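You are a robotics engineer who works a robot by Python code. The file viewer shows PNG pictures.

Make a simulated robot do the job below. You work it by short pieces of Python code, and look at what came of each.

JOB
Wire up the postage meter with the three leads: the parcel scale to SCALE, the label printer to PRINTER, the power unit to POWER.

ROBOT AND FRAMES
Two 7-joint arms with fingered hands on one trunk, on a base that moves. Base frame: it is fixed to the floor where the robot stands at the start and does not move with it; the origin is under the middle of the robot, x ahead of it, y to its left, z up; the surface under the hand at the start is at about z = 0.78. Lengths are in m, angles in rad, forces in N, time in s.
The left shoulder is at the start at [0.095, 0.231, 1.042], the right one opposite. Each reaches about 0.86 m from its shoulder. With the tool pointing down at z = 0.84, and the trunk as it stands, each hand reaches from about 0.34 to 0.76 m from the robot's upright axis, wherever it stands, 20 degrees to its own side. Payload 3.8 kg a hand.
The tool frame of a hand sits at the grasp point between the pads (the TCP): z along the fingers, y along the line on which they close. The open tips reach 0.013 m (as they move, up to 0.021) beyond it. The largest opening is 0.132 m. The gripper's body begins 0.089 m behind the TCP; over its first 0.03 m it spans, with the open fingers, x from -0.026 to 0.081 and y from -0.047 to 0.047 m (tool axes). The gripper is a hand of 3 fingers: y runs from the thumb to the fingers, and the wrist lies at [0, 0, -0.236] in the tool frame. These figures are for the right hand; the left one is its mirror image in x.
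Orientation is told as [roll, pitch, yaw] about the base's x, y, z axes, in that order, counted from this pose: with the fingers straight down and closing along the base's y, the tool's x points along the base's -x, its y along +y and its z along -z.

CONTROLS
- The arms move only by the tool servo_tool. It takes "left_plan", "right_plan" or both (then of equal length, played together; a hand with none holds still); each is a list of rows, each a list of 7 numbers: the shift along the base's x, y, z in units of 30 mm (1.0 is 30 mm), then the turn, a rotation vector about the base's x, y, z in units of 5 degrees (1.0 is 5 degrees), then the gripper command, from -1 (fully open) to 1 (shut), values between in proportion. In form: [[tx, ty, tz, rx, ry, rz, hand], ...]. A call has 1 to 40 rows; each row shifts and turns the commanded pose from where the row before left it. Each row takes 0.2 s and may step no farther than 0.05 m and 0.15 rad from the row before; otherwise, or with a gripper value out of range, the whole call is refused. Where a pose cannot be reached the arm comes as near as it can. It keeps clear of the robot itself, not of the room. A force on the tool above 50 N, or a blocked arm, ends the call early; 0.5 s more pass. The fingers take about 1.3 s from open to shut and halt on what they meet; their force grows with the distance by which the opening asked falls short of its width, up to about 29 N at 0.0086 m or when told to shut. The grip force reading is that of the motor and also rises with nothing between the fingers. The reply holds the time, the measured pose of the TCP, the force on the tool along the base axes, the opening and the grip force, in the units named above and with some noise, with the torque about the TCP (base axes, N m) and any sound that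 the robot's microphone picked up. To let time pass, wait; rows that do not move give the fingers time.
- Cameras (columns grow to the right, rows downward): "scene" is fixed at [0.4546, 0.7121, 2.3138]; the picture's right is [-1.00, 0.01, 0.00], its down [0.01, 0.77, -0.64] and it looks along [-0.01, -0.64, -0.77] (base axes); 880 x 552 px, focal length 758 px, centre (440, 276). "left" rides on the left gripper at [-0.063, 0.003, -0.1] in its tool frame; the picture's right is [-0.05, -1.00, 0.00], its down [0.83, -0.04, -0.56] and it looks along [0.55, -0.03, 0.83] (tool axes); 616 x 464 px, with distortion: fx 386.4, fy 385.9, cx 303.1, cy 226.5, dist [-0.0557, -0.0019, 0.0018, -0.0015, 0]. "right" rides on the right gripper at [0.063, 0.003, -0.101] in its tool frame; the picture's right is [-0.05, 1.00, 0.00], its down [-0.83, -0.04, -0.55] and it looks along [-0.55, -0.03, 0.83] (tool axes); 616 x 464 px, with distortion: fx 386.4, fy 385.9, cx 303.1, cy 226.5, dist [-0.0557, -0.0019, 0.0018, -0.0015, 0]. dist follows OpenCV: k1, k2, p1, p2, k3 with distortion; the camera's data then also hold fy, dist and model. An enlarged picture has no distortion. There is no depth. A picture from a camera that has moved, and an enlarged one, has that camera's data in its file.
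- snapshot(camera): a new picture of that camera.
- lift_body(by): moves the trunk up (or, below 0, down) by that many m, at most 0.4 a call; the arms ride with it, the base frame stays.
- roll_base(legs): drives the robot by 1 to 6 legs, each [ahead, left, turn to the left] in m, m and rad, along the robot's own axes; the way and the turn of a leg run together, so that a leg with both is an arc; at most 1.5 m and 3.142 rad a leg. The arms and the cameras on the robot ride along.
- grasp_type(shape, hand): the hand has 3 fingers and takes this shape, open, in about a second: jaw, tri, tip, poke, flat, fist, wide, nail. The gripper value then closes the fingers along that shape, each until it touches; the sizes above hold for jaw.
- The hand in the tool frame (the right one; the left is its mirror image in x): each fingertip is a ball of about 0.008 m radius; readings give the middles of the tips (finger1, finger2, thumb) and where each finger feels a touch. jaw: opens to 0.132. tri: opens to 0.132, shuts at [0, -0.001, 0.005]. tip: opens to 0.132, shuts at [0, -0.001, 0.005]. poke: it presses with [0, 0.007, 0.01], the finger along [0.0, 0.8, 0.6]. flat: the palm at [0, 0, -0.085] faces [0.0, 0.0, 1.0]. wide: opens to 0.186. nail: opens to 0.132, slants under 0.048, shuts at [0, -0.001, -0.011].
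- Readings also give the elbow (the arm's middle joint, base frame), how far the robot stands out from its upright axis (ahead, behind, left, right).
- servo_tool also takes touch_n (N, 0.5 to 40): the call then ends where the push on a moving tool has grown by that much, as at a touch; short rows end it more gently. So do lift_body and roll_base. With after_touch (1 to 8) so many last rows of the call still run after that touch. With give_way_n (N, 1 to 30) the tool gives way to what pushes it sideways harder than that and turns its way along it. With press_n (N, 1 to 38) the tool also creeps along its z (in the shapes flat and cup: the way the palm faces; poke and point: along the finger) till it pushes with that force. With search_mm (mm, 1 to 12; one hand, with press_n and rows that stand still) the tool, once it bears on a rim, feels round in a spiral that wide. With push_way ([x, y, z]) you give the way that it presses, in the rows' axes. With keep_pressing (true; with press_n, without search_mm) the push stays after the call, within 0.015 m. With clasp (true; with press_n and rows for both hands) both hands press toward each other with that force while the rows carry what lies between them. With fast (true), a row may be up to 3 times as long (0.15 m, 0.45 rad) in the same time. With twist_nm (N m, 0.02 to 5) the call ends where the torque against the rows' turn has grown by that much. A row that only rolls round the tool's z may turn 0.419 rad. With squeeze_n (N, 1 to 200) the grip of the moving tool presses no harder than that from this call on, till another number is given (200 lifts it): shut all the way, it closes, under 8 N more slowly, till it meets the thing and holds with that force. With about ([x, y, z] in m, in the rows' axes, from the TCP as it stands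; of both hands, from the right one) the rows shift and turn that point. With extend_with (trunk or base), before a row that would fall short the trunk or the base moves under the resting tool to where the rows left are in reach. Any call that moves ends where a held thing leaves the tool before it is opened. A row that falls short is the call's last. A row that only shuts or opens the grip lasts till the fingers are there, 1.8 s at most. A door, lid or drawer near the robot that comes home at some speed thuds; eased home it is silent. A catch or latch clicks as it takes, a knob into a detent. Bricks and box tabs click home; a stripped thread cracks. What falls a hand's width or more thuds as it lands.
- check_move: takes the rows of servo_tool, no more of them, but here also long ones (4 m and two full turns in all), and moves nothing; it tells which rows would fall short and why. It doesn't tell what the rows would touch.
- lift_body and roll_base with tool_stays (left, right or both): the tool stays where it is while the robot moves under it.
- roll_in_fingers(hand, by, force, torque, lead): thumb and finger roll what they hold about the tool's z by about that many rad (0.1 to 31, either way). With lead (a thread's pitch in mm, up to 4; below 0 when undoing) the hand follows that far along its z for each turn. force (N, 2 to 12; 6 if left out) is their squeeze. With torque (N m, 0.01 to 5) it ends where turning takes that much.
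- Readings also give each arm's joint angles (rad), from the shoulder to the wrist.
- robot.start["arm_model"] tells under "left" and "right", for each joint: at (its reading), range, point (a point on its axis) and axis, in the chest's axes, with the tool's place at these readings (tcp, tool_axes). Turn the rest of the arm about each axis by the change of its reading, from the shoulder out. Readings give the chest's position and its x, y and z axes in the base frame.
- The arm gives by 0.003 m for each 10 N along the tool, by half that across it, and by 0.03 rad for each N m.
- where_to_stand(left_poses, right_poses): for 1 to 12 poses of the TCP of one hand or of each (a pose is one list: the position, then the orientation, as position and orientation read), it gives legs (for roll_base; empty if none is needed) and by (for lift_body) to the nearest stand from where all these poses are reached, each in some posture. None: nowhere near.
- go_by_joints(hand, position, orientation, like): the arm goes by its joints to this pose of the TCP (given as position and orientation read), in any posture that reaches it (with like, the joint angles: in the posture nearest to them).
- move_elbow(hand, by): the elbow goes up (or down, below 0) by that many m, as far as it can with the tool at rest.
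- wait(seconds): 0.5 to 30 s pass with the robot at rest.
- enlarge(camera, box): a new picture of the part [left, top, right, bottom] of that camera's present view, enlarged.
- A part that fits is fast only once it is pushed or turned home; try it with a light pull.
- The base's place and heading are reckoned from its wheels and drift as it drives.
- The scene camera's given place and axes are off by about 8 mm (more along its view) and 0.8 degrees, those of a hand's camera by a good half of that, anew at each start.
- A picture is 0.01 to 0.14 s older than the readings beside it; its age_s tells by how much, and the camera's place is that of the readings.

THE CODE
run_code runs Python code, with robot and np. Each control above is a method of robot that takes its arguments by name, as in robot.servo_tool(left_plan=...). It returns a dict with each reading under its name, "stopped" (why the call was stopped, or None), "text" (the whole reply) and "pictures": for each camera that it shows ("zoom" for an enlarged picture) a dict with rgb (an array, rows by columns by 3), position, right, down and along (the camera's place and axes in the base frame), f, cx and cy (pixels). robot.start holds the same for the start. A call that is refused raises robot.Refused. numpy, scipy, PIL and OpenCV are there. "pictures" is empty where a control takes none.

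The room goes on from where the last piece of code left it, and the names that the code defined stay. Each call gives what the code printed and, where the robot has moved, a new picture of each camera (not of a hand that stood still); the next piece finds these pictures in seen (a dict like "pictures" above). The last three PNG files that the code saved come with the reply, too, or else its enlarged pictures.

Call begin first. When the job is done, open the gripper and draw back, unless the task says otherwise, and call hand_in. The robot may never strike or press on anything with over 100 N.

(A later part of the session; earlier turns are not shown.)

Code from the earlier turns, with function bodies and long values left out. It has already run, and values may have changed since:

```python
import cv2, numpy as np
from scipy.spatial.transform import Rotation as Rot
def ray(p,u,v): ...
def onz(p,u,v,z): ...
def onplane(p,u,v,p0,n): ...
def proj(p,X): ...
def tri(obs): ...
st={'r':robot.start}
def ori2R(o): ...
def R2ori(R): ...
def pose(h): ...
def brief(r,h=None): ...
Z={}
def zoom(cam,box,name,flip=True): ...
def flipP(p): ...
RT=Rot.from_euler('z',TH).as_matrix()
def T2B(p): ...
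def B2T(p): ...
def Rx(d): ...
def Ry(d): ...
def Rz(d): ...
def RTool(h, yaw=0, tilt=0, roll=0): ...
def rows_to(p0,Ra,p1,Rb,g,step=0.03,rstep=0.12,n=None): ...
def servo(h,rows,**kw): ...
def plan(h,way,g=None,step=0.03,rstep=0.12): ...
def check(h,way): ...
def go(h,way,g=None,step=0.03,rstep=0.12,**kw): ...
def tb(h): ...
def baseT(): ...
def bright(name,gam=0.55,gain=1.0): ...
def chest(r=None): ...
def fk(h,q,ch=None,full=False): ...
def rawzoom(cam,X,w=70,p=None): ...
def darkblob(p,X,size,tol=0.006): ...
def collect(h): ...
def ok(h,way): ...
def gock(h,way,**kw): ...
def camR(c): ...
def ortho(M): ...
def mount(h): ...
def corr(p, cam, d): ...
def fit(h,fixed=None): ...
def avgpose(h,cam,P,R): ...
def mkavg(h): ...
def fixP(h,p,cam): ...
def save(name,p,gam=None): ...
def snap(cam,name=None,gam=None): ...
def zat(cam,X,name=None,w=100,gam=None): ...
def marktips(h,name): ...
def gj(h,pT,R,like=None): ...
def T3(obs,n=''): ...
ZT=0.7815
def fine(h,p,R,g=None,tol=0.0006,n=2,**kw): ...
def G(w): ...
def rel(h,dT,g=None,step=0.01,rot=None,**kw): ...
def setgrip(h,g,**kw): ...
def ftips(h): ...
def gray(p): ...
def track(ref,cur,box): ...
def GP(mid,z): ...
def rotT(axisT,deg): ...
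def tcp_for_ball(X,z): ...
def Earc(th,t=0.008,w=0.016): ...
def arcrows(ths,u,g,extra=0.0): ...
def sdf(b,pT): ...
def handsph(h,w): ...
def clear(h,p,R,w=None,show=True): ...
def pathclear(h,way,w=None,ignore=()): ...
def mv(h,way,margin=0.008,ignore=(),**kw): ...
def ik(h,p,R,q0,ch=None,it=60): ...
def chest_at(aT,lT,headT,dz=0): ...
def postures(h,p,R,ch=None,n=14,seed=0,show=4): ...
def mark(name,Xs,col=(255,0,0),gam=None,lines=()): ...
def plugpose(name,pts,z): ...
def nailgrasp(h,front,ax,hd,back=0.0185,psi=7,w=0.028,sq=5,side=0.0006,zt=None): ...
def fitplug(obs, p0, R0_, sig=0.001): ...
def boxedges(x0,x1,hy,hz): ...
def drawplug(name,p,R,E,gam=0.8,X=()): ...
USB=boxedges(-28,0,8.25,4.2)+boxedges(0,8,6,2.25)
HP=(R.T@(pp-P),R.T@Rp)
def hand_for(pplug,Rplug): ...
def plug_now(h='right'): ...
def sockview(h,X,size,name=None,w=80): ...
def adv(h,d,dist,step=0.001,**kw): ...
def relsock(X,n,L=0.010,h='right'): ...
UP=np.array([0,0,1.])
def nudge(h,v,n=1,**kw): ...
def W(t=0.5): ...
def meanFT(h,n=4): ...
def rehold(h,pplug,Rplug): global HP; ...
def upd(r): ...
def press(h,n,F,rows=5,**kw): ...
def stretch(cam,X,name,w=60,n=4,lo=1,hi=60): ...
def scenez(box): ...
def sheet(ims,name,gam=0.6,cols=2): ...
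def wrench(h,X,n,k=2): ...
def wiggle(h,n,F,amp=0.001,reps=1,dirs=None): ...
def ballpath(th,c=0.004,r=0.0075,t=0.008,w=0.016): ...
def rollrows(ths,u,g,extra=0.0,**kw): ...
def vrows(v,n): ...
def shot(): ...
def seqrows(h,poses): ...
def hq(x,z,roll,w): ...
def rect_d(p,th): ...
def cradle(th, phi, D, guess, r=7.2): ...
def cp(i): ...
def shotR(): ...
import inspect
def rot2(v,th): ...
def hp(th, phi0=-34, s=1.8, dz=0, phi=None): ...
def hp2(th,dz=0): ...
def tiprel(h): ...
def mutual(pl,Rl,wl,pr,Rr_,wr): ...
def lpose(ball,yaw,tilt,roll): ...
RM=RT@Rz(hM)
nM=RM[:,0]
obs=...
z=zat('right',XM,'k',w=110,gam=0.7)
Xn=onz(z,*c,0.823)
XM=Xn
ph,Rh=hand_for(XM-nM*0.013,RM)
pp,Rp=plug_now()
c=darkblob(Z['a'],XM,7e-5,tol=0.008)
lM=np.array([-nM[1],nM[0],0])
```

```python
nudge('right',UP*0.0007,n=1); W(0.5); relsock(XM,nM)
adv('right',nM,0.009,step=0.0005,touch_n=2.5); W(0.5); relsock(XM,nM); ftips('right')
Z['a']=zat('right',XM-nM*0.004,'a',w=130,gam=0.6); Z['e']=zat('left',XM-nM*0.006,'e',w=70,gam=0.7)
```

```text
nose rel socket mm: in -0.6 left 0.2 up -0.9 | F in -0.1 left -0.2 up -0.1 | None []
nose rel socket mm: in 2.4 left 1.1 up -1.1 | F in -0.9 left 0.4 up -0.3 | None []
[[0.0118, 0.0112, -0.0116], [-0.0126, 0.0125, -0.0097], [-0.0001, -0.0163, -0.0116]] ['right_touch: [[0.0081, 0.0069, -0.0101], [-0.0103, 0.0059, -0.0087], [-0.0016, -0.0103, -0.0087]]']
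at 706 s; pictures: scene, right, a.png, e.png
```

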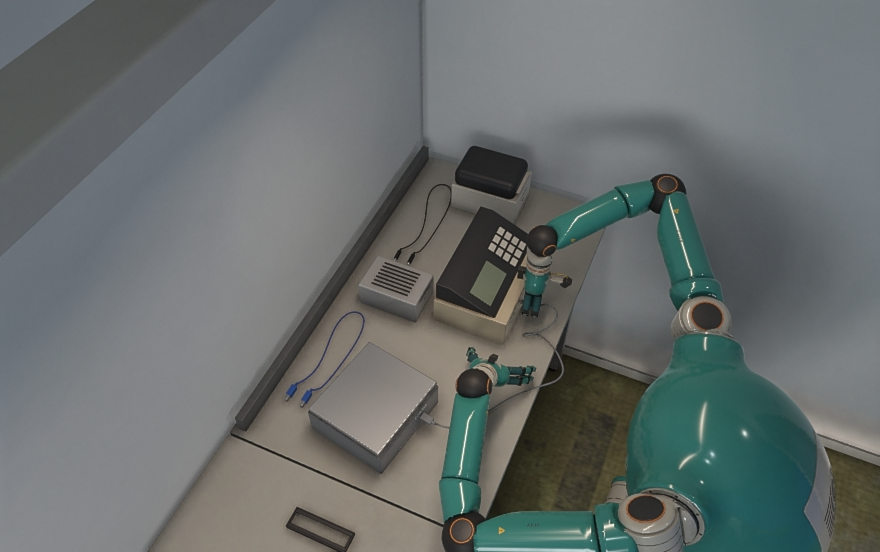

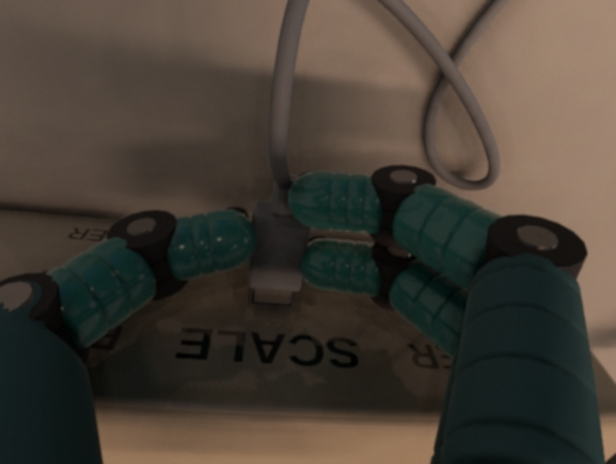

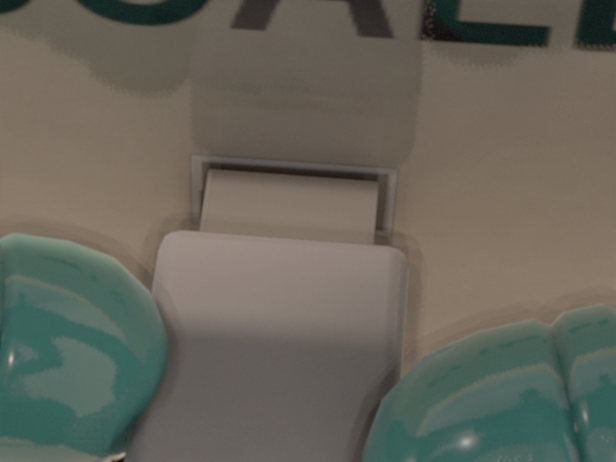

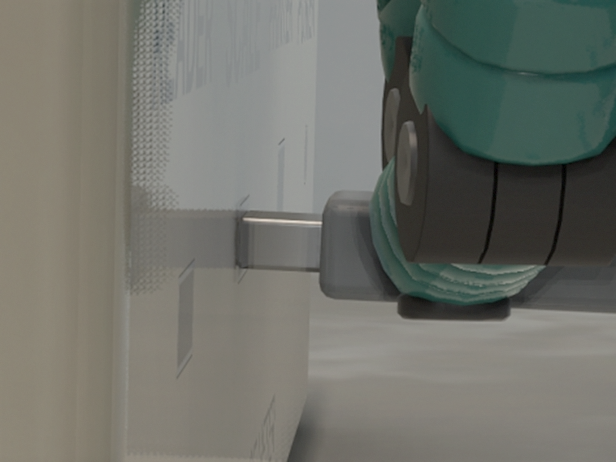

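```python
p,R=pose('right'); clear('right',p+nM*0.008,R,0.01)
press('right',nM,3.5,rows=6); relsock(XM,nM)
wiggle('right',nM,4.5,amp=0.0007); relsock(XM,nM); wrench('right',XM,nM); ftips('right'); tb('right')
Z['a']=zat('right',XM-nM*0.012,'a',w=200,gam=0.6); Z['e']=zat('left',XM-nM*0.012,'e',w=90,gam=0.7)
```

```text
right clear [(-0.0015, 'meter', 'prox'), (0.0191, 'table', 'tip'), (0.0251, 'meter2', 'box')]
nose rel socket mm: in 4.7 left 0.3 up 0.7 | F in -2.4 left 0.2 up 0.2 | None []
nose rel socket mm: in 4.4 left 0.6 up -1.7 | F in -3.3 left 1.6 up 0.5 | None []
at mouth F(in,left,up) [-2.9  0.2  0.5] T [-0.017 -0.024 -0.03 ]
[[0.0118, 0.0112, -0.0116], [-0.0126, 0.0125, -0.0097], [-0.0001, -0.0163, -0.0116]] ['right_touch: [[0.0078, 0.007, -0.0101], [-0.0098, 0.0062, -0.0091], [-0.0032, -0.0098, -0.0092]]']
right T-pos [ 0.3552 -0.3184  0.8135] yaw 9.5 tilt 0.1 roll 2.1 F(T) [-3.3  0.6 -0.6] Tq [-0.02 -0.08 -0.02] w 0.0091 ff 7.7 q [2.124, 1.616, -1.649, 1.993, -1.368, 1.319, 2.201] elT [ 0.13 -0.52  1.11] stop None
at 712 s; pictures: scene, a.png, e.png
```

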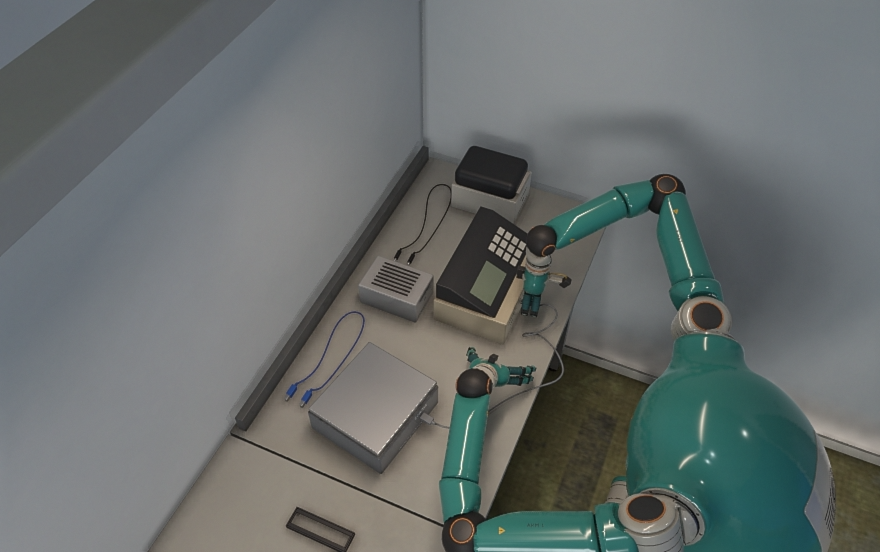

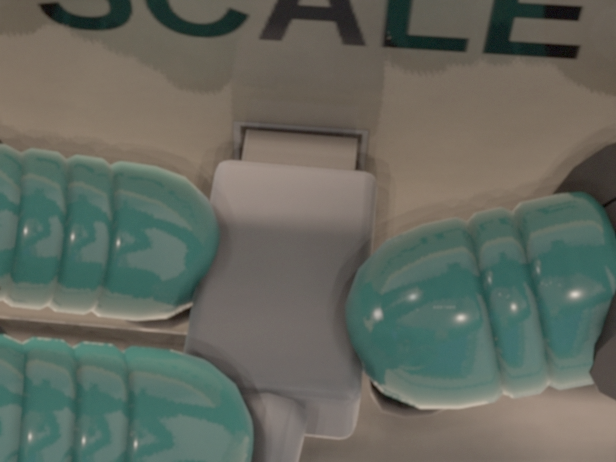

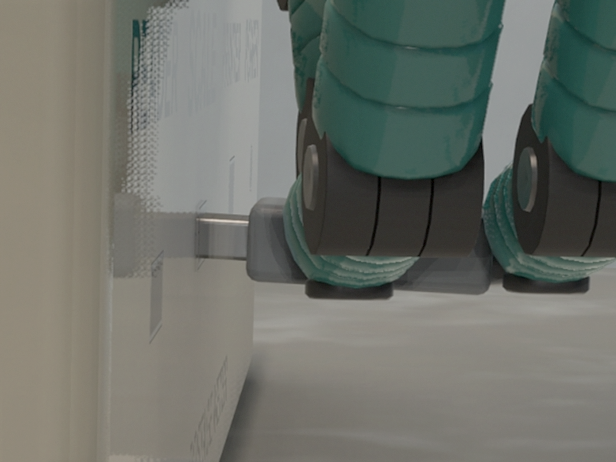

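```python
setgrip('right',1,squeeze_n=12); setgrip('right',1,squeeze_n=18); wrench('right',XM,nM); ftips('right')
wiggle('right',nM,8,amp=0.001); relsock(XM,nM); wrench('right',XM,nM); tb('right')
Z['a']=zat('right',XM-nM*0.012,'a',w=200,gam=0.6); Z['e']=zat('left',XM-nM*0.012+UP*0.02,'e',w=150,gam=0.7)
```

```text
at mouth F(in,left,up) [-3.2 -0.8  0.7] T [-0.005  0.021 -0.011]
[[0.0115, 0.0098, -0.0103], [-0.0126, 0.0125, -0.0097], [-0.0001, -0.0163, -0.0116]] ['right_touch: [[0.0094, 0.0059, -0.0086], [-0.0087, 0.0073, -0.0062], [-0.0031, -0.0092, -0.0081]]']
nose rel socket mm: in 5.7 left 0.4 up -0.1 | F in -7.8 left -0.7 up 2.2 | None []
at mouth F(in,left,up) [-8.3 -0.3  1.7] T [-0.016 -0.01   0.011]
right T-pos [ 0.3566 -0.3189  0.8152] yaw 9.5 tilt -0.1 roll 2.1 F(T) [-7.5 -0.6  1.4] Tq [ 0.01 -0.12  0.  ] w 0.0081 ff 18.1 q [2.121, 1.613, -1.646, 1.984, -1.367, 1.323, 2.196] elT [ 0.14 -0.52  1.11] stop None
at 718 s; pictures: scene, a.png, e.png
```

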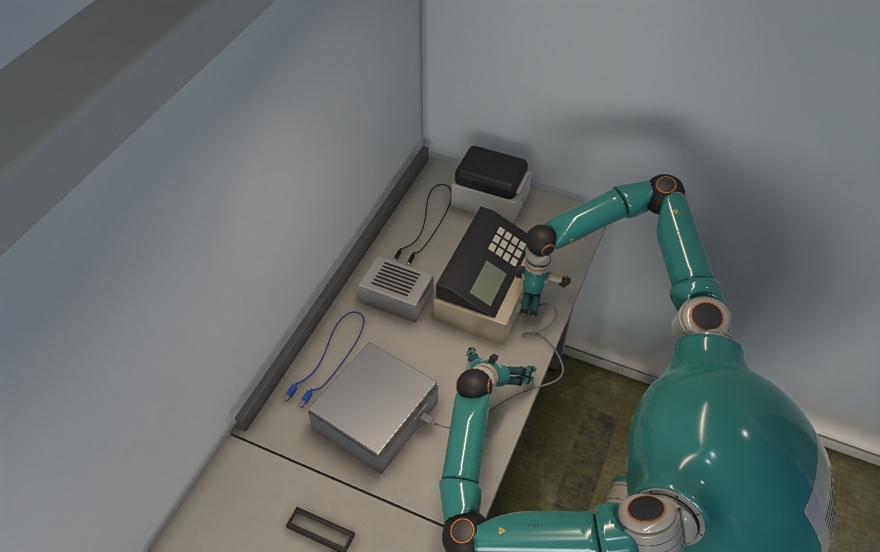

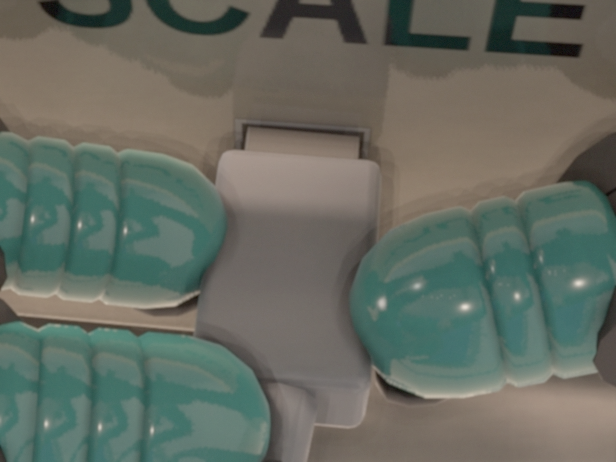

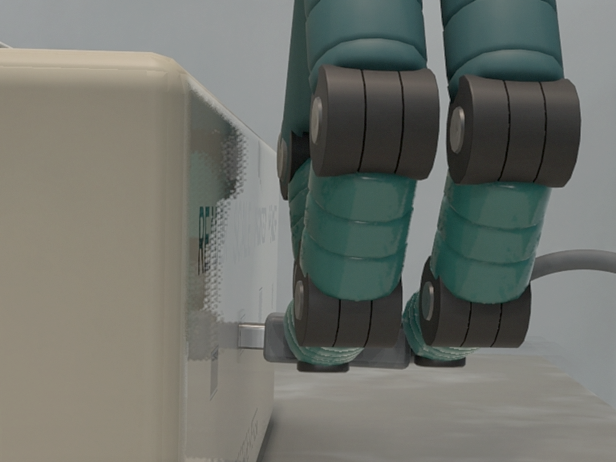

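```python
nudge('right',UP*0.0005); wiggle('right',nM,11,amp=0.001); relsock(XM,nM); wrench('right',XM,nM); tb('right')
Z['a']=zat('right',XM-nM*0.012,'a',w=200,gam=0.6); Z['e']=zat('left',XM-nM*0.012,'e',w=90,gam=0.7)
```

```text
>> ['heard: snap']
nose rel socket mm: in 10.7 left 0.5 up -0.8 | F in -8.0 left -0.2 up 1.7 | None ['heard: snap']
at mouth F(in,left,up) [-7.9 -0.5  0.9] T [-0.007  0.032  0.014]
right T-pos [ 0.3615 -0.3189  0.8146] yaw 9.6 tilt -0.1 roll 2.1 F(T) [-7.7  0.5  0.5] Tq [ 0.02 -0.05  0.  ] w 0.0079 ff 18.1 q [2.119, 1.602, -1.641, 1.963, -1.361, 1.328, 2.187] elT [ 0.14 -0.51  1.11] stop None
at 723 s; pictures: scene, right, a.png, e.png
```

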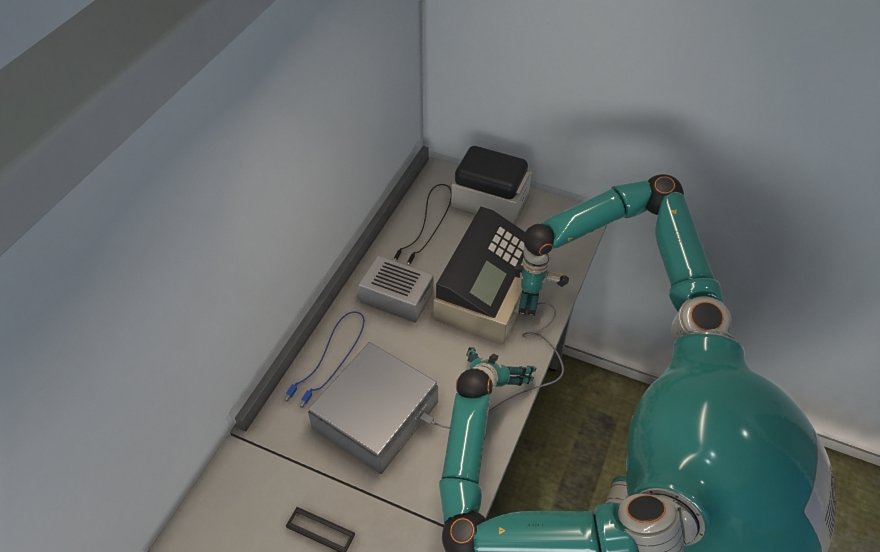

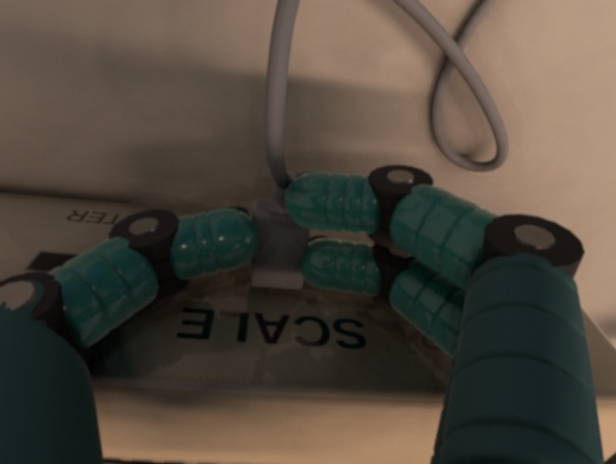

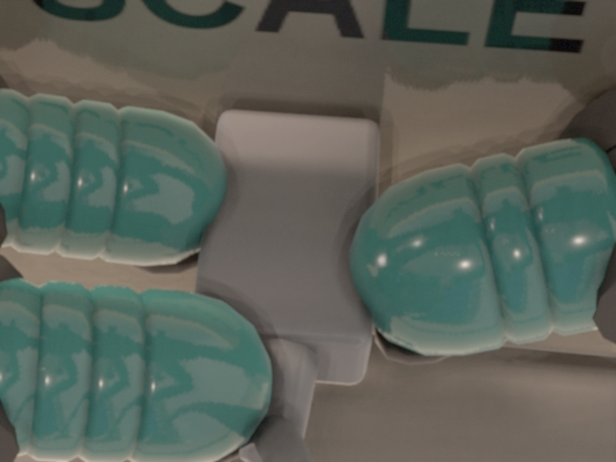

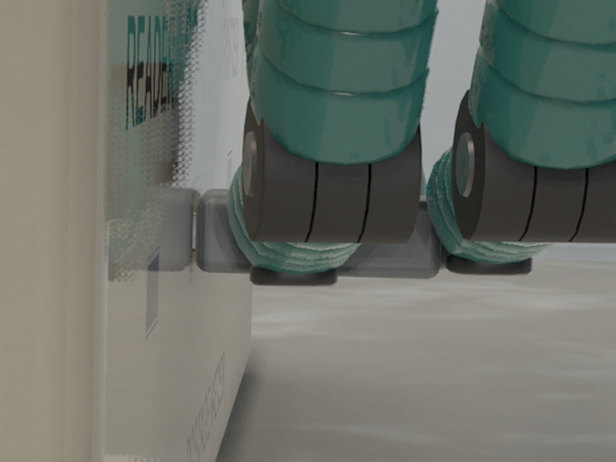

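```python
press('right',nM,11,rows=5); relsock(XM,nM)
press('right',-nM,2.5,rows=8); relsock(XM,nM); wrench('right',XM,nM)
Z['e0']=zat('left',XM-nM*0.008,'e0',w=70,gam=0.7)
press('right',nM,9,rows=6); relsock(XM,nM)
press('right',nM,1,rows=4); wrench('right',XM,nM)
setgrip('right',G(0.02)); nudge('right',-nM*0.003,n=2); setgrip('right',G(0.032)); tb('right'); ftips('right')
nudge('right',-nM*0.004+UP*0.01,n=4); nudge('right',UP*0.05,n=6); tb('right')
Z['a']=zat('right',XM-nM*0.012,'a',w=150,gam=0.6); Z['e']=zat('left',XM-nM*0.016,'e',w=90,gam=0.7)
```

```text
nose rel socket mm: in 10.8 left 0.5 up -0.7 | F in -10.2 left 0.7 up 0.8 | None []
nose rel socket mm: in 10.4 left 0.2 up -0.2 | F in 2.4 left -0.4 up -0.3 | None []
at mouth F(in,left,up) [ 2.7 -0.9 -0.3] T [-0.021 -0.001 -0.013]
nose rel socket mm: in 11.0 left 0.2 up -0.9 | F in -7.7 left -1.0 up 0.5 | None []
at mouth F(in,left,up) [ 0.1  0.1 -0. ] T [ 0.012 -0.012 -0.052]
right T-pos [ 0.3586 -0.3193  0.8141] yaw 9.6 tilt 0.1 roll 2.1 F(T) [0.2 0.6 0.1] Tq [0.01 0.03 0.01] w 0.0291 ff 0.0 q [2.11, 1.613, -1.628, 1.981, -1.367, 1.328, 2.196] elT [ 0.13 -0.51  1.11] stop None
[[0.0121, 0.0232, -0.0097], [-0.0116, 0.0235, -0.01], [0.0002, -0.0258, -0.0121]] []
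right T-pos [ 0.3551 -0.3196  0.8744] yaw 9.6 tilt 0.2 roll 2.1 F(T) [-1.   1.   0.6] Tq [ 0.    0.02 -0.01] w 0.0292 ff 0.0 q [2.196, 1.646, -1.545, 1.97, -1.281, 1.478, 2.187] elT [ 0.13 -0.52  1.12] stop None
at 736 s; pictures: scene, right, e0.png, a.png, e.png
```

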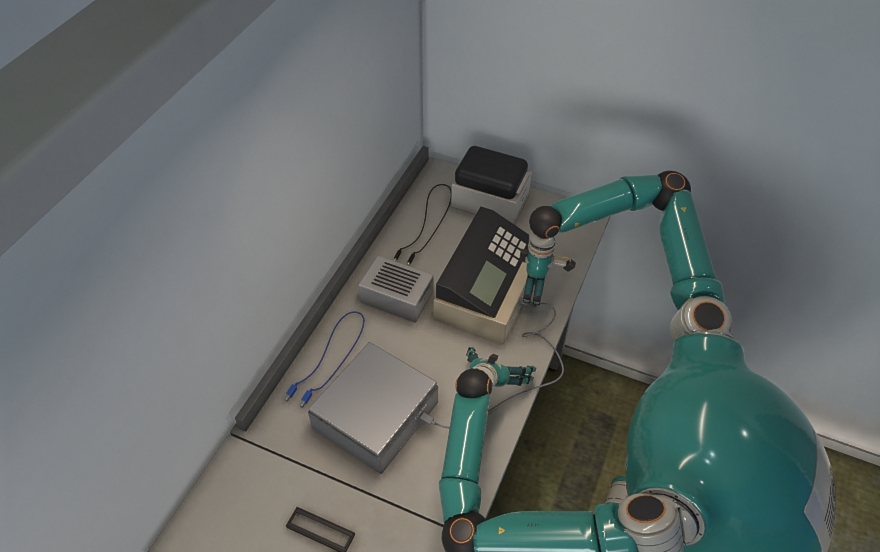

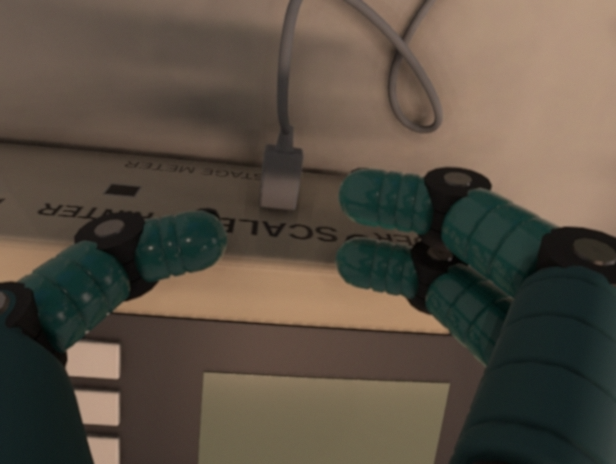

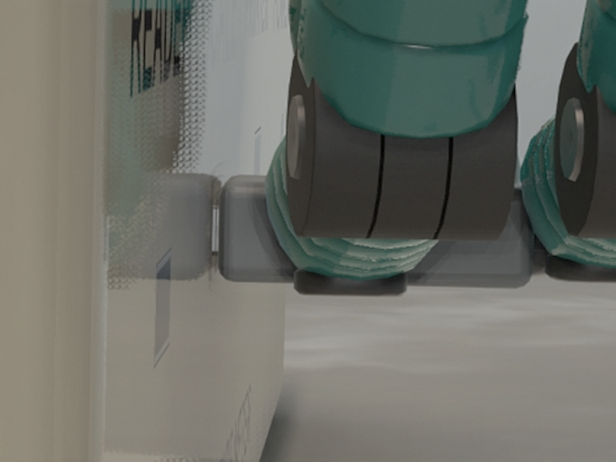

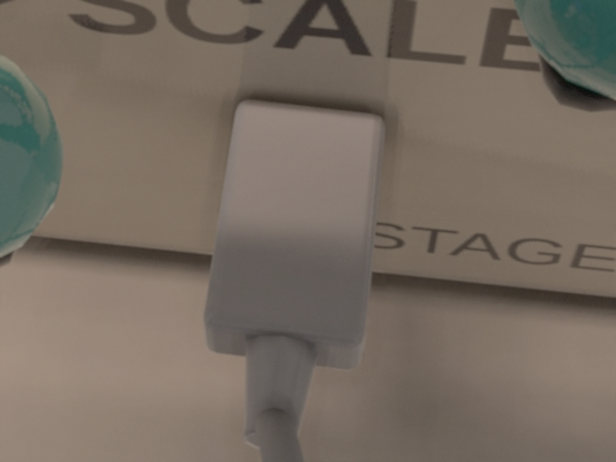

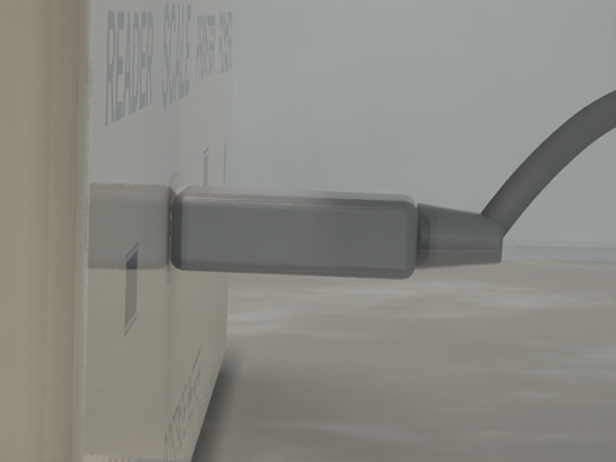

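```python
p,R=pose('left'); mv('left',[(T2B([0.33,-0.03,0.95]),RTool('left',-70,20))],step=0.025)
setgrip('right',G(0.07))
mv('right',[(T2B([0.32,-0.33,0.90]),RTool('right',5,0)),(T2B([0.315,-0.39,0.87]),RTool('right',5,10))],step=0.02)
XP=T2B([0.3816,-0.3892,0.823])
Z['p1']=zat('right',XP,'p1',w=80,gam=0.6)
mv('right',[(T2B([0.33,-0.50,0.90]),RTool('right',5,10)),(T2B([0.39,-0.63,0.88]),RTool('right',0,10))],step=0.02)
Z['r']=snap('right','r'); XN=T2B([0.497,-0.66,0.82]); Z['p2']=zat('right',XN,'p2',w=160,gam=0.7)
```

```text
left path [(0.0282, 'table', 'tip'), (0.0664, 'meter', 'tip'), (0.067, 'scale', 'body')]
left T-pos [ 0.3297 -0.028   0.9504] yaw -70.2 tilt 19.8 roll 0.1 F(T) [ 0.8 -0.1  0.6] Tq [-0.    0.03 -0.01] w 0.131 ff 0.0 q [2.128, 0.904, -1.03, 1.965, -1.424, 1.491, 1.929] elT [0.28 0.33 1.09] stop None
right path [(0.0096, 'meter', 'tip'), (0.0448, 'meter2', 'mid'), (0.0735, 'table', 'tip')]
right T-pos [ 0.313  -0.3901  0.8697] yaw 5.1 tilt 9.9 roll 0.0 F(T) [ 0.4 -0.4  0.6] Tq [ 0.01  0.   -0.02] w 0.0699 ff 0.1 q [2.133, 1.99, -1.532, 2.19, -1.412, 1.342, 2.149] elT [ 0.02 -0.55  1.12] stop None
right path [(0.0165, 'meter', 'tip'), (0.0394, 'meter2', 'mid'), (0.0701, 'wall', 'prox')]
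right T-pos [ 0.3917 -0.63    0.8825] yaw 0.2 tilt 10.2 roll -0.1 F(T) [-0.2  0.2 -0.4] Tq [-0.01  0.   -0.03] w 0.0699 ff 0.1 q [2.044, 1.855, -1.607, 1.225, -1.255, 1.374, 1.374] elT [ 0.06 -0.55  1.11] stop None
at 744 s; pictures: scene, right, left, p1.png, r.png, p2.png
```

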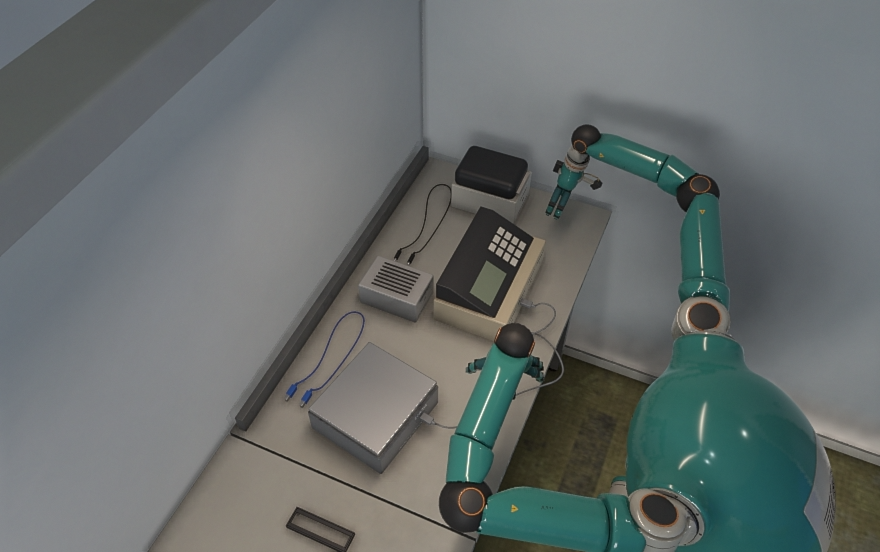

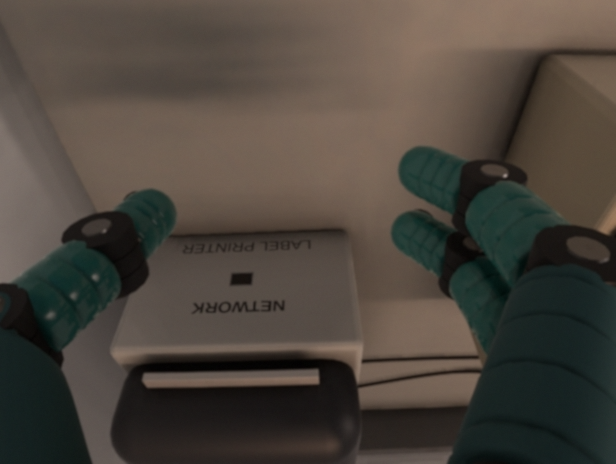

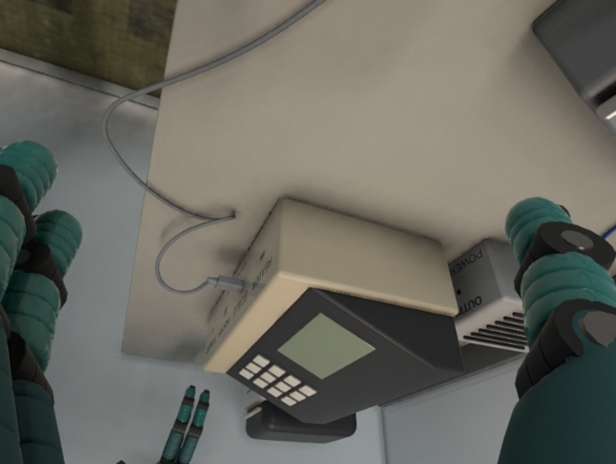

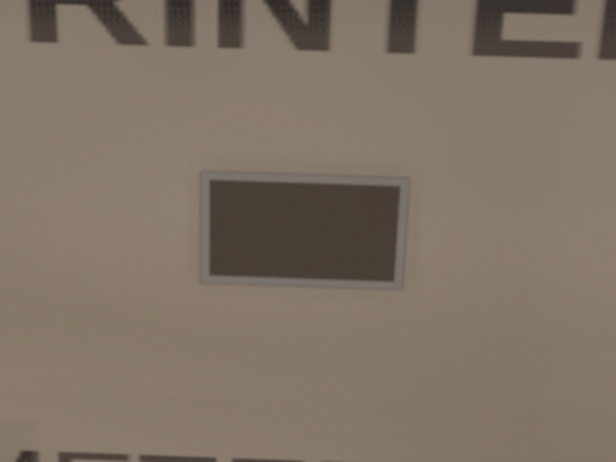

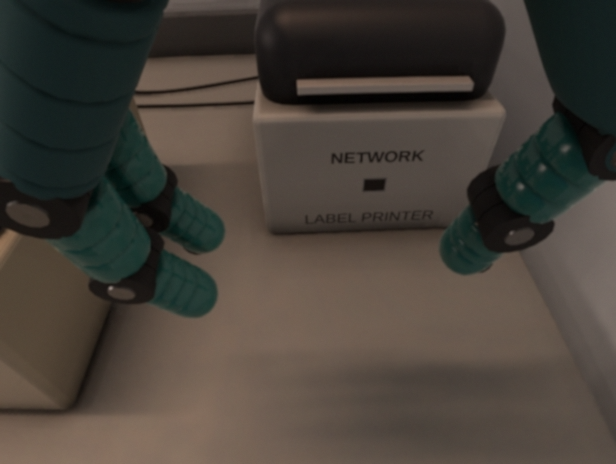

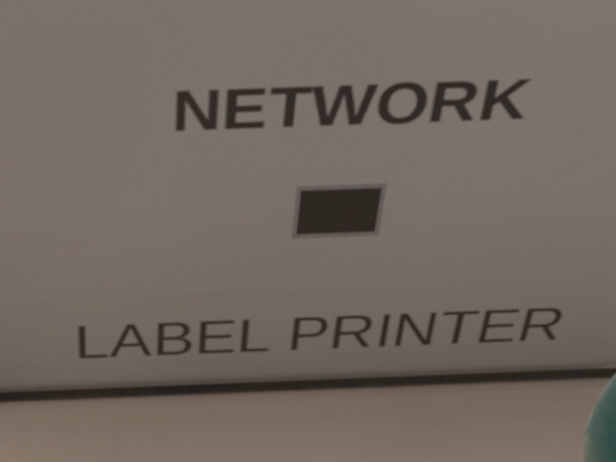

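```python
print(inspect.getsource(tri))
c=darkblob(Z['p2'],onz(Z['p2'],338,210,0.82),1.12e-4,tol=0.008); print(c, B2T(onz(Z['p2'],*c,0.82)))
A=onz(Z['p2'],10,394,ZT+0.001); Bq=onz(Z['p2'],600,371,ZT+0.001); print(B2T(A),B2T(Bq),np.degrees(np.arctan2(*(B2T(A-Bq))[[1,0]]))-90)
views=[(Z['p2'],c[0],c[1])]; X0=onz(Z['p2'],*c,0.82)
for pT,Rr_ in [([0.42,-0.65,0.93],RTool('right',0,-5)),([0.41,-0.66,0.83],RTool('right',5,15))]:
    mv('right',[(T2B(pT),Rr_)],step=0.02)
    z=zat('right',X0,'p3',w=100,gam=0.7); c=darkblob(z,X0,1.12e-4,tol=0.009); print(c)
    if c is not None: views.append((z,c[0],c[1]))
out=tri(views); print(out)
Z['r']=snap('right','r')
```

```text
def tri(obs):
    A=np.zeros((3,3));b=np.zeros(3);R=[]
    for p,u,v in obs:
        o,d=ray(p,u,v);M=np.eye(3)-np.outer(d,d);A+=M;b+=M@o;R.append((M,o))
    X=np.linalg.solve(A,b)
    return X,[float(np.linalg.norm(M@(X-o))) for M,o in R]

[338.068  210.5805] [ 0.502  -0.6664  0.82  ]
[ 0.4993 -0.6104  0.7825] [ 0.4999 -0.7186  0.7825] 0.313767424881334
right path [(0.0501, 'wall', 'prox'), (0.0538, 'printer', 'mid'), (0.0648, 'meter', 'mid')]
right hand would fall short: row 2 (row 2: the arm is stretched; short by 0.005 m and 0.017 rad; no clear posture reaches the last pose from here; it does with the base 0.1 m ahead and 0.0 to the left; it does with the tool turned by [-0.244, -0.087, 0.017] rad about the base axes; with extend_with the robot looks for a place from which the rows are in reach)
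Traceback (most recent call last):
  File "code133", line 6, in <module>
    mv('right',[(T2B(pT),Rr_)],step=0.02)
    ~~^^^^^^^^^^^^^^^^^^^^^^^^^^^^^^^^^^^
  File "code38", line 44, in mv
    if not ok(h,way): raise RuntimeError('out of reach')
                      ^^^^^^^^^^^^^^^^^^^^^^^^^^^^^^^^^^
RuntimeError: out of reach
at 744 s; pictures: scene
```

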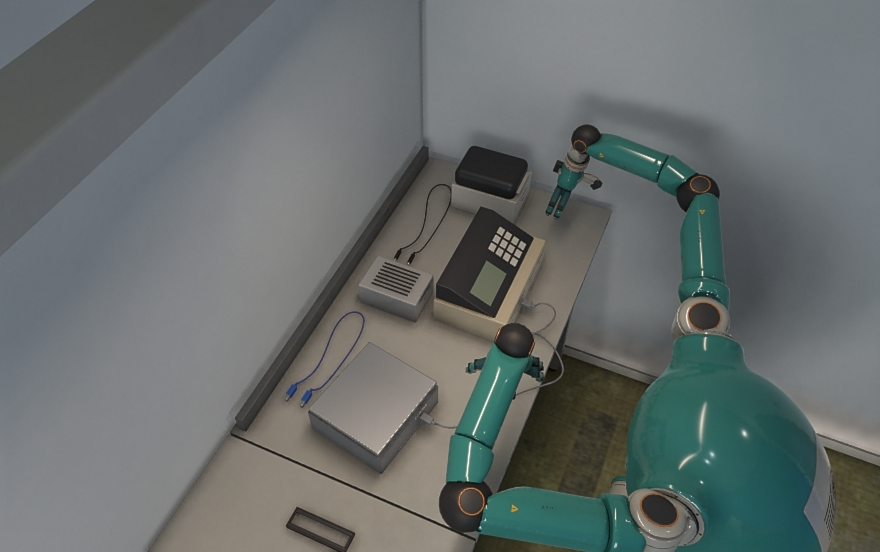

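```python
XN=T2B([0.4996,-0.666,0.822]); hN=0.3
mv('right',[(T2B([0.33,-0.55,0.95]),RTool('right',10,10)),(T2B([0.36,-0.35,1.05]),RTool('right',20,10))],step=0.03)
print(st['r']['text'])
```

```text
right path [(0.0536, 'meter', 'tip'), (0.0561, 'meter2', 'mid'), (0.0701, 'wall', 'prox')]
right T-pos [ 0.3587 -0.3493  1.0486] yaw 19.5 tilt 10.0 roll -0.2 F(T) [-0.   0.1  0.1] Tq [ 0.03 -0.02 -0.02] w 0.0699 ff 0.2 q [2.457, 1.705, -1.351, 1.792, -1.194, 1.803, 1.92] elT [ 0.1  -0.52  1.15] stop None
clock: 747.1
left_position: [0.2877, -0.1632, 0.9516]
left_orientation: [-0.001, 0.344, 1.489]
left_ft_force: [0.2, -0.2, 0.2]
left_wrist_torque: [0.04, 0.03, 0.03]
left_gripper_width: 0.131
left_finger_force: 0.0
left_shape: jaw
left_fingertips: [[-0.0109, 0.0748, 0.005], [0.0117, 0.0729, 0.0062], [0.0006, -0.0743, 0.005]]
left_joint angles: [2.129, 0.904, -1.03, 1.965, -1.422, 1.491, 1.927]
left_elbow: [0.392, 0.1874, 1.0933]
right_position: [0.1814, -0.4667, 1.0486]
right_orientation: [-0.003, -0.174, -0.087]
right_ft_force: [0.0, 0.1, 0.1]
right_wrist_torque: [0.02, -0.03, -0.02]
right_gripper_width: 0.0699
right_finger_force: 0.2
right_shape: nail
right_fingertips: [[0.0124, 0.043, 0.0043], [-0.0117, 0.0435, 0.0038], [0.0, -0.0435, 0.0032]]
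right_joint angles: [2.457, 1.705, -1.351, 1.792, -1.194, 1.803, 1.92]
right_elbow: [-0.1253, -0.5173, 1.1528]
right joints allow a turn about the tool's z of: [1.047, -4.887]
trunk travel left (down, up): [-0.331, 0.151]
robot x, y, heading: [-0.1137, 0.0447, -0.426]
stands out: [0.532, 0.282, 0.406, 0.582]
chest position: [-0.0647, 0.0197, 1.0292]
chest axes: [[0.7838, -0.3569, -0.5083], [0.4143, 0.9101, -0.0001], [0.4627, -0.2106, 0.8612]]
at 747 s; pictures: scene, right
```

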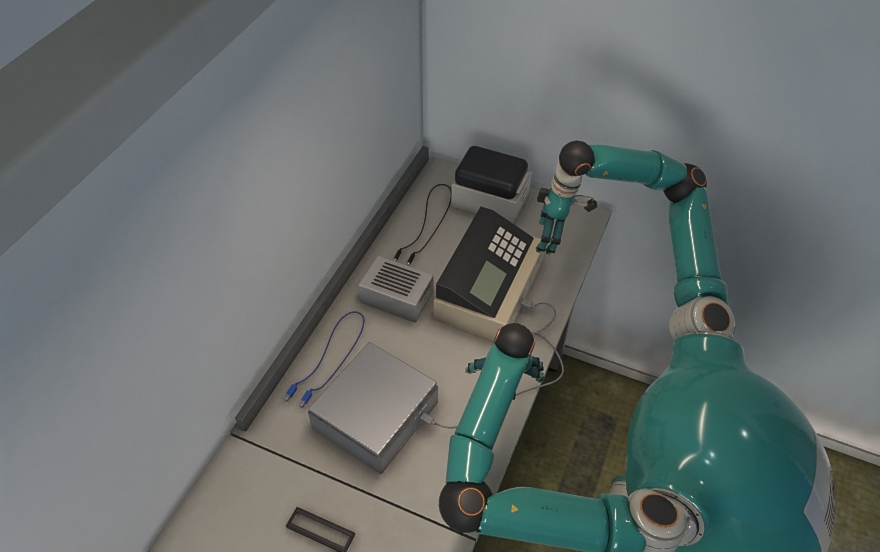

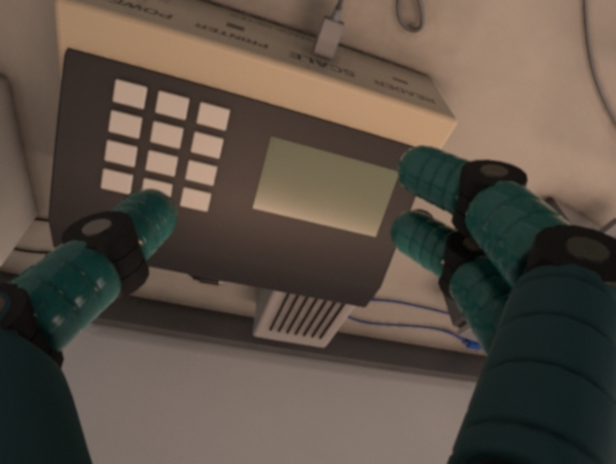

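```python
mv('left',[(T2B([0.28,0.15,0.97]),RTool('left',-55,10)),(T2B([0.17,0.30,0.90]),RTool('left',-55,0))],step=0.03)
Z['l']=snap('left','l',gam=0.6)
def grid(name,z=0.0,aa=np.arange(0,1.01,0.2),ll=np.arange(-0.8,0.61,0.2)):
    p=Z[name]; X=[T2B([a,l,z]) for a in aa for l in ll]; X=[x for x in X if (x-p['position'])@p['along']>0.3]
    mark(name,X,gam=0.6)
save('l2',Z['l'],0.6); grid('l2')
```

```text
left path [(0.0938, 'scale', 'tip'), (0.1159, 'table', 'tip'), (0.1909, 'meter', 'tip')]
left hand would fall short: row 9 (row 9: joint 2, 4 at its end (1 is at the shoulder); short by 0.011 m and 0.0 rad; another posture of the arm reaches the last pose; with extend_with the robot looks for a place from which the rows are in reach)
Traceback (most recent call last):
  File "code135", line 1, in <module>
    mv('left',[(T2B([0.28,0.15,0.97]),RTool('left',-55,10)),(T2B([0.17,0.30,0.90]),RTool('left',-55,0))],step=0.03)
    ~~^^^^^^^^^^^^^^^^^^^^^^^^^^^^^^^^^^^^^^^^^^^^^^^^^^^^^^^^^^^^^^^^^^^^^^^^^^^^^^^^^^^^^^^^^^^^^^^^^^^^^^^^^^^^^
  File "code38", line 44, in mv
    if not ok(h,way): raise RuntimeError('out of reach')
                      ^^^^^^^^^^^^^^^^^^^^^^^^^^^^^^^^^^
RuntimeError: out of reach
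at 747 s; pictures: scene
```

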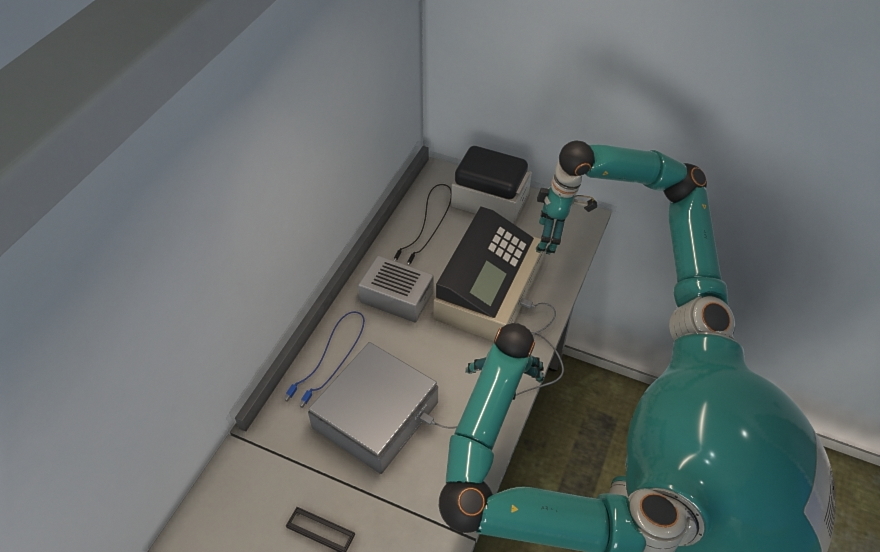

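```python
mv('left',[(T2B([0.28,0.15,0.97]),RTool('left',-55,10)),(T2B([0.20,0.30,0.92]),RTool('left',-65,-5))],step=0.03)
Z['l']=snap('left','l',gam=0.6)
def grid(name,z=0.0,aa=np.arange(0,1.01,0.2),ll=np.arange(-0.8,0.61,0.2)):
    p=Z[name]; X=[T2B([a,l,z]) for a in aa for l in ll]; X=[x for x in X if (x-p['position'])@p['along']>0.3]
    mark(name,X,gam=0.6)
save('l2',Z['l'],0.6); grid('l2')
```

```text
left path [(0.0938, 'scale', 'tip'), (0.1262, 'table', 'tip'), (0.1909, 'meter', 'tip')]
left T-pos [0.2009 0.2974 0.9192] yaw -64.6 tilt -4.7 roll -0.2 F(T) [-0.3 -0.1 -0.9] Tq [0.   0.   0.06] w 0.131 ff 0.0 q [1.878, 1.901, -0.927, 2.449, -1.093, 1.695, 1.513] elT [0.05 0.53 1.13] stop None
at 750 s; pictures: scene, left, l.png, l2.png
```

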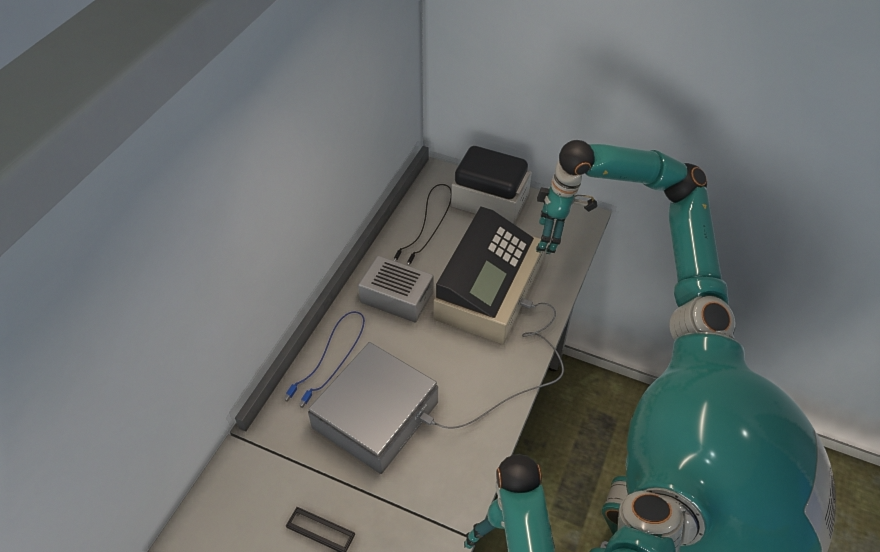

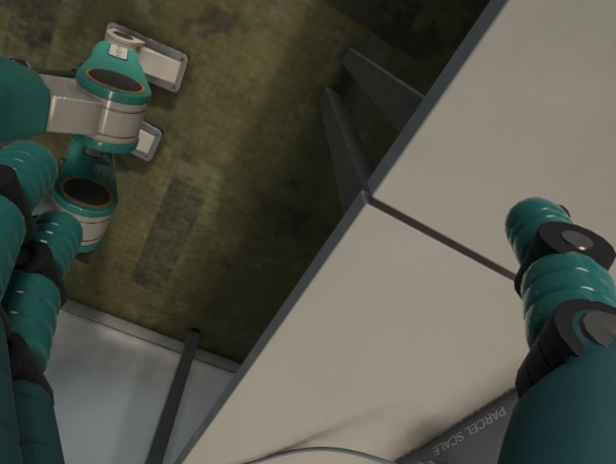

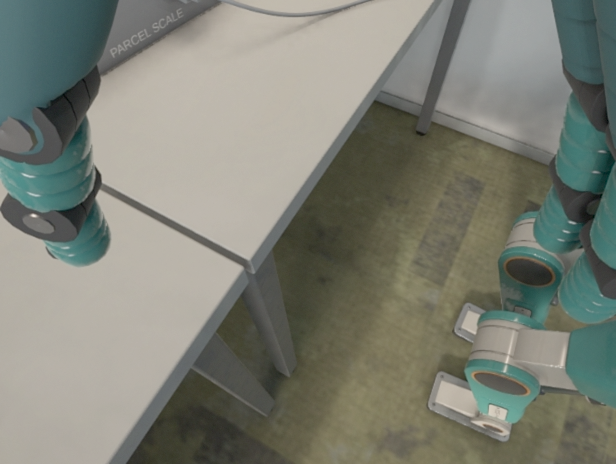

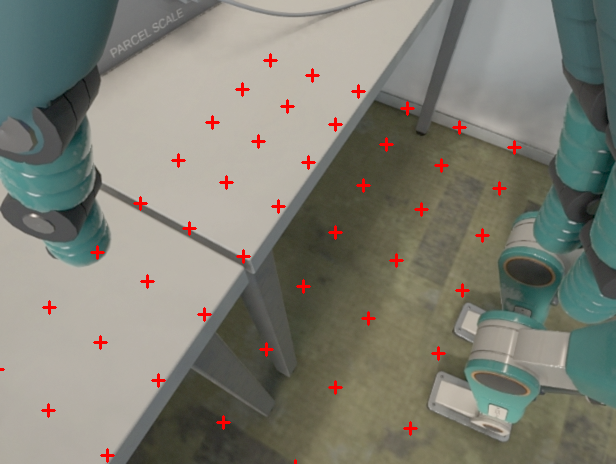

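```python
mv('left',[(T2B([0.25,0.28,1.0]),RTool('left',-65,0))],step=0.03)
upd(robot.roll_base(legs=[[0.19,0.03,0]])); baseT(); tb('left'); tb('right')
Rl=RTool('left',-75,10); pl=T2B([0.73,0.25,0.93])
mv('left',[(T2B([0.6,0.28,0.98]),Rl),(pl,Rl)],step=0.03)
Z['l']=snap('left','l'); Z['b1']=zat('left',T2B([0.78,0.13,0.79]),'b1',w=170,gam=0.7)
```

```text
left path [(0.1251, 'table', 'tip'), (0.2429, 'scale', 'tip'), (0.4879, 'meter', 'box')]
left T-pos [0.2497 0.2829 0.9991] yaw -65.4 tilt -0.0 roll -0.2 F(T) [-0.1  0.   0. ] Tq [-0.01  0.02 -0.01] w 0.131 ff 0.0 q [2.033, 1.723, -0.822, 2.164, -0.998, 1.909, 1.508] elT [0.1  0.51 1.12] stop None
base T [0.077  0.0248] head -0.17188733853924712
left T-pos [0.4449 0.3104 0.9984] yaw -65.6 tilt -0.1 roll -0.1 F(T) [ 0.7  0.9 -0.5] Tq [-0.01  0.02  0.  ] w 0.131 ff 0.0 q [2.033, 1.724, -0.824, 2.166, -1.0, 1.908, 1.51] elT [0.29 0.54 1.12] stop None
right T-pos [ 0.5512 -0.3223  1.0487] yaw 19.4 tilt 9.9 roll 0.2 F(T) [0.2 0.8 0.3] Tq [ 0.01 -0.03  0.  ] w 0.0699 ff 0.1 q [2.463, 1.702, -1.337, 1.778, -1.189, 1.819, 1.918] elT [ 0.29 -0.49  1.15] stop None
left path [(0.0587, 'back', 'mid'), (0.0589, 'scale', 'tip'), (0.1009, 'rail', 'tip')]
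left T-pos [0.7308 0.248  0.9292] yaw -75.1 tilt 10.0 roll 0.0 F(T) [ 0.6 -0.6  0. ] Tq [ 0.01 -0.02  0.  ] w 0.131 ff 0.1 q [2.026, 1.033, -1.004, 1.089, -1.501, 1.763, 0.815] elT [0.46 0.41 1.07] stop None
at 756 s; pictures: scene, right, left, l.png, b1.png
```

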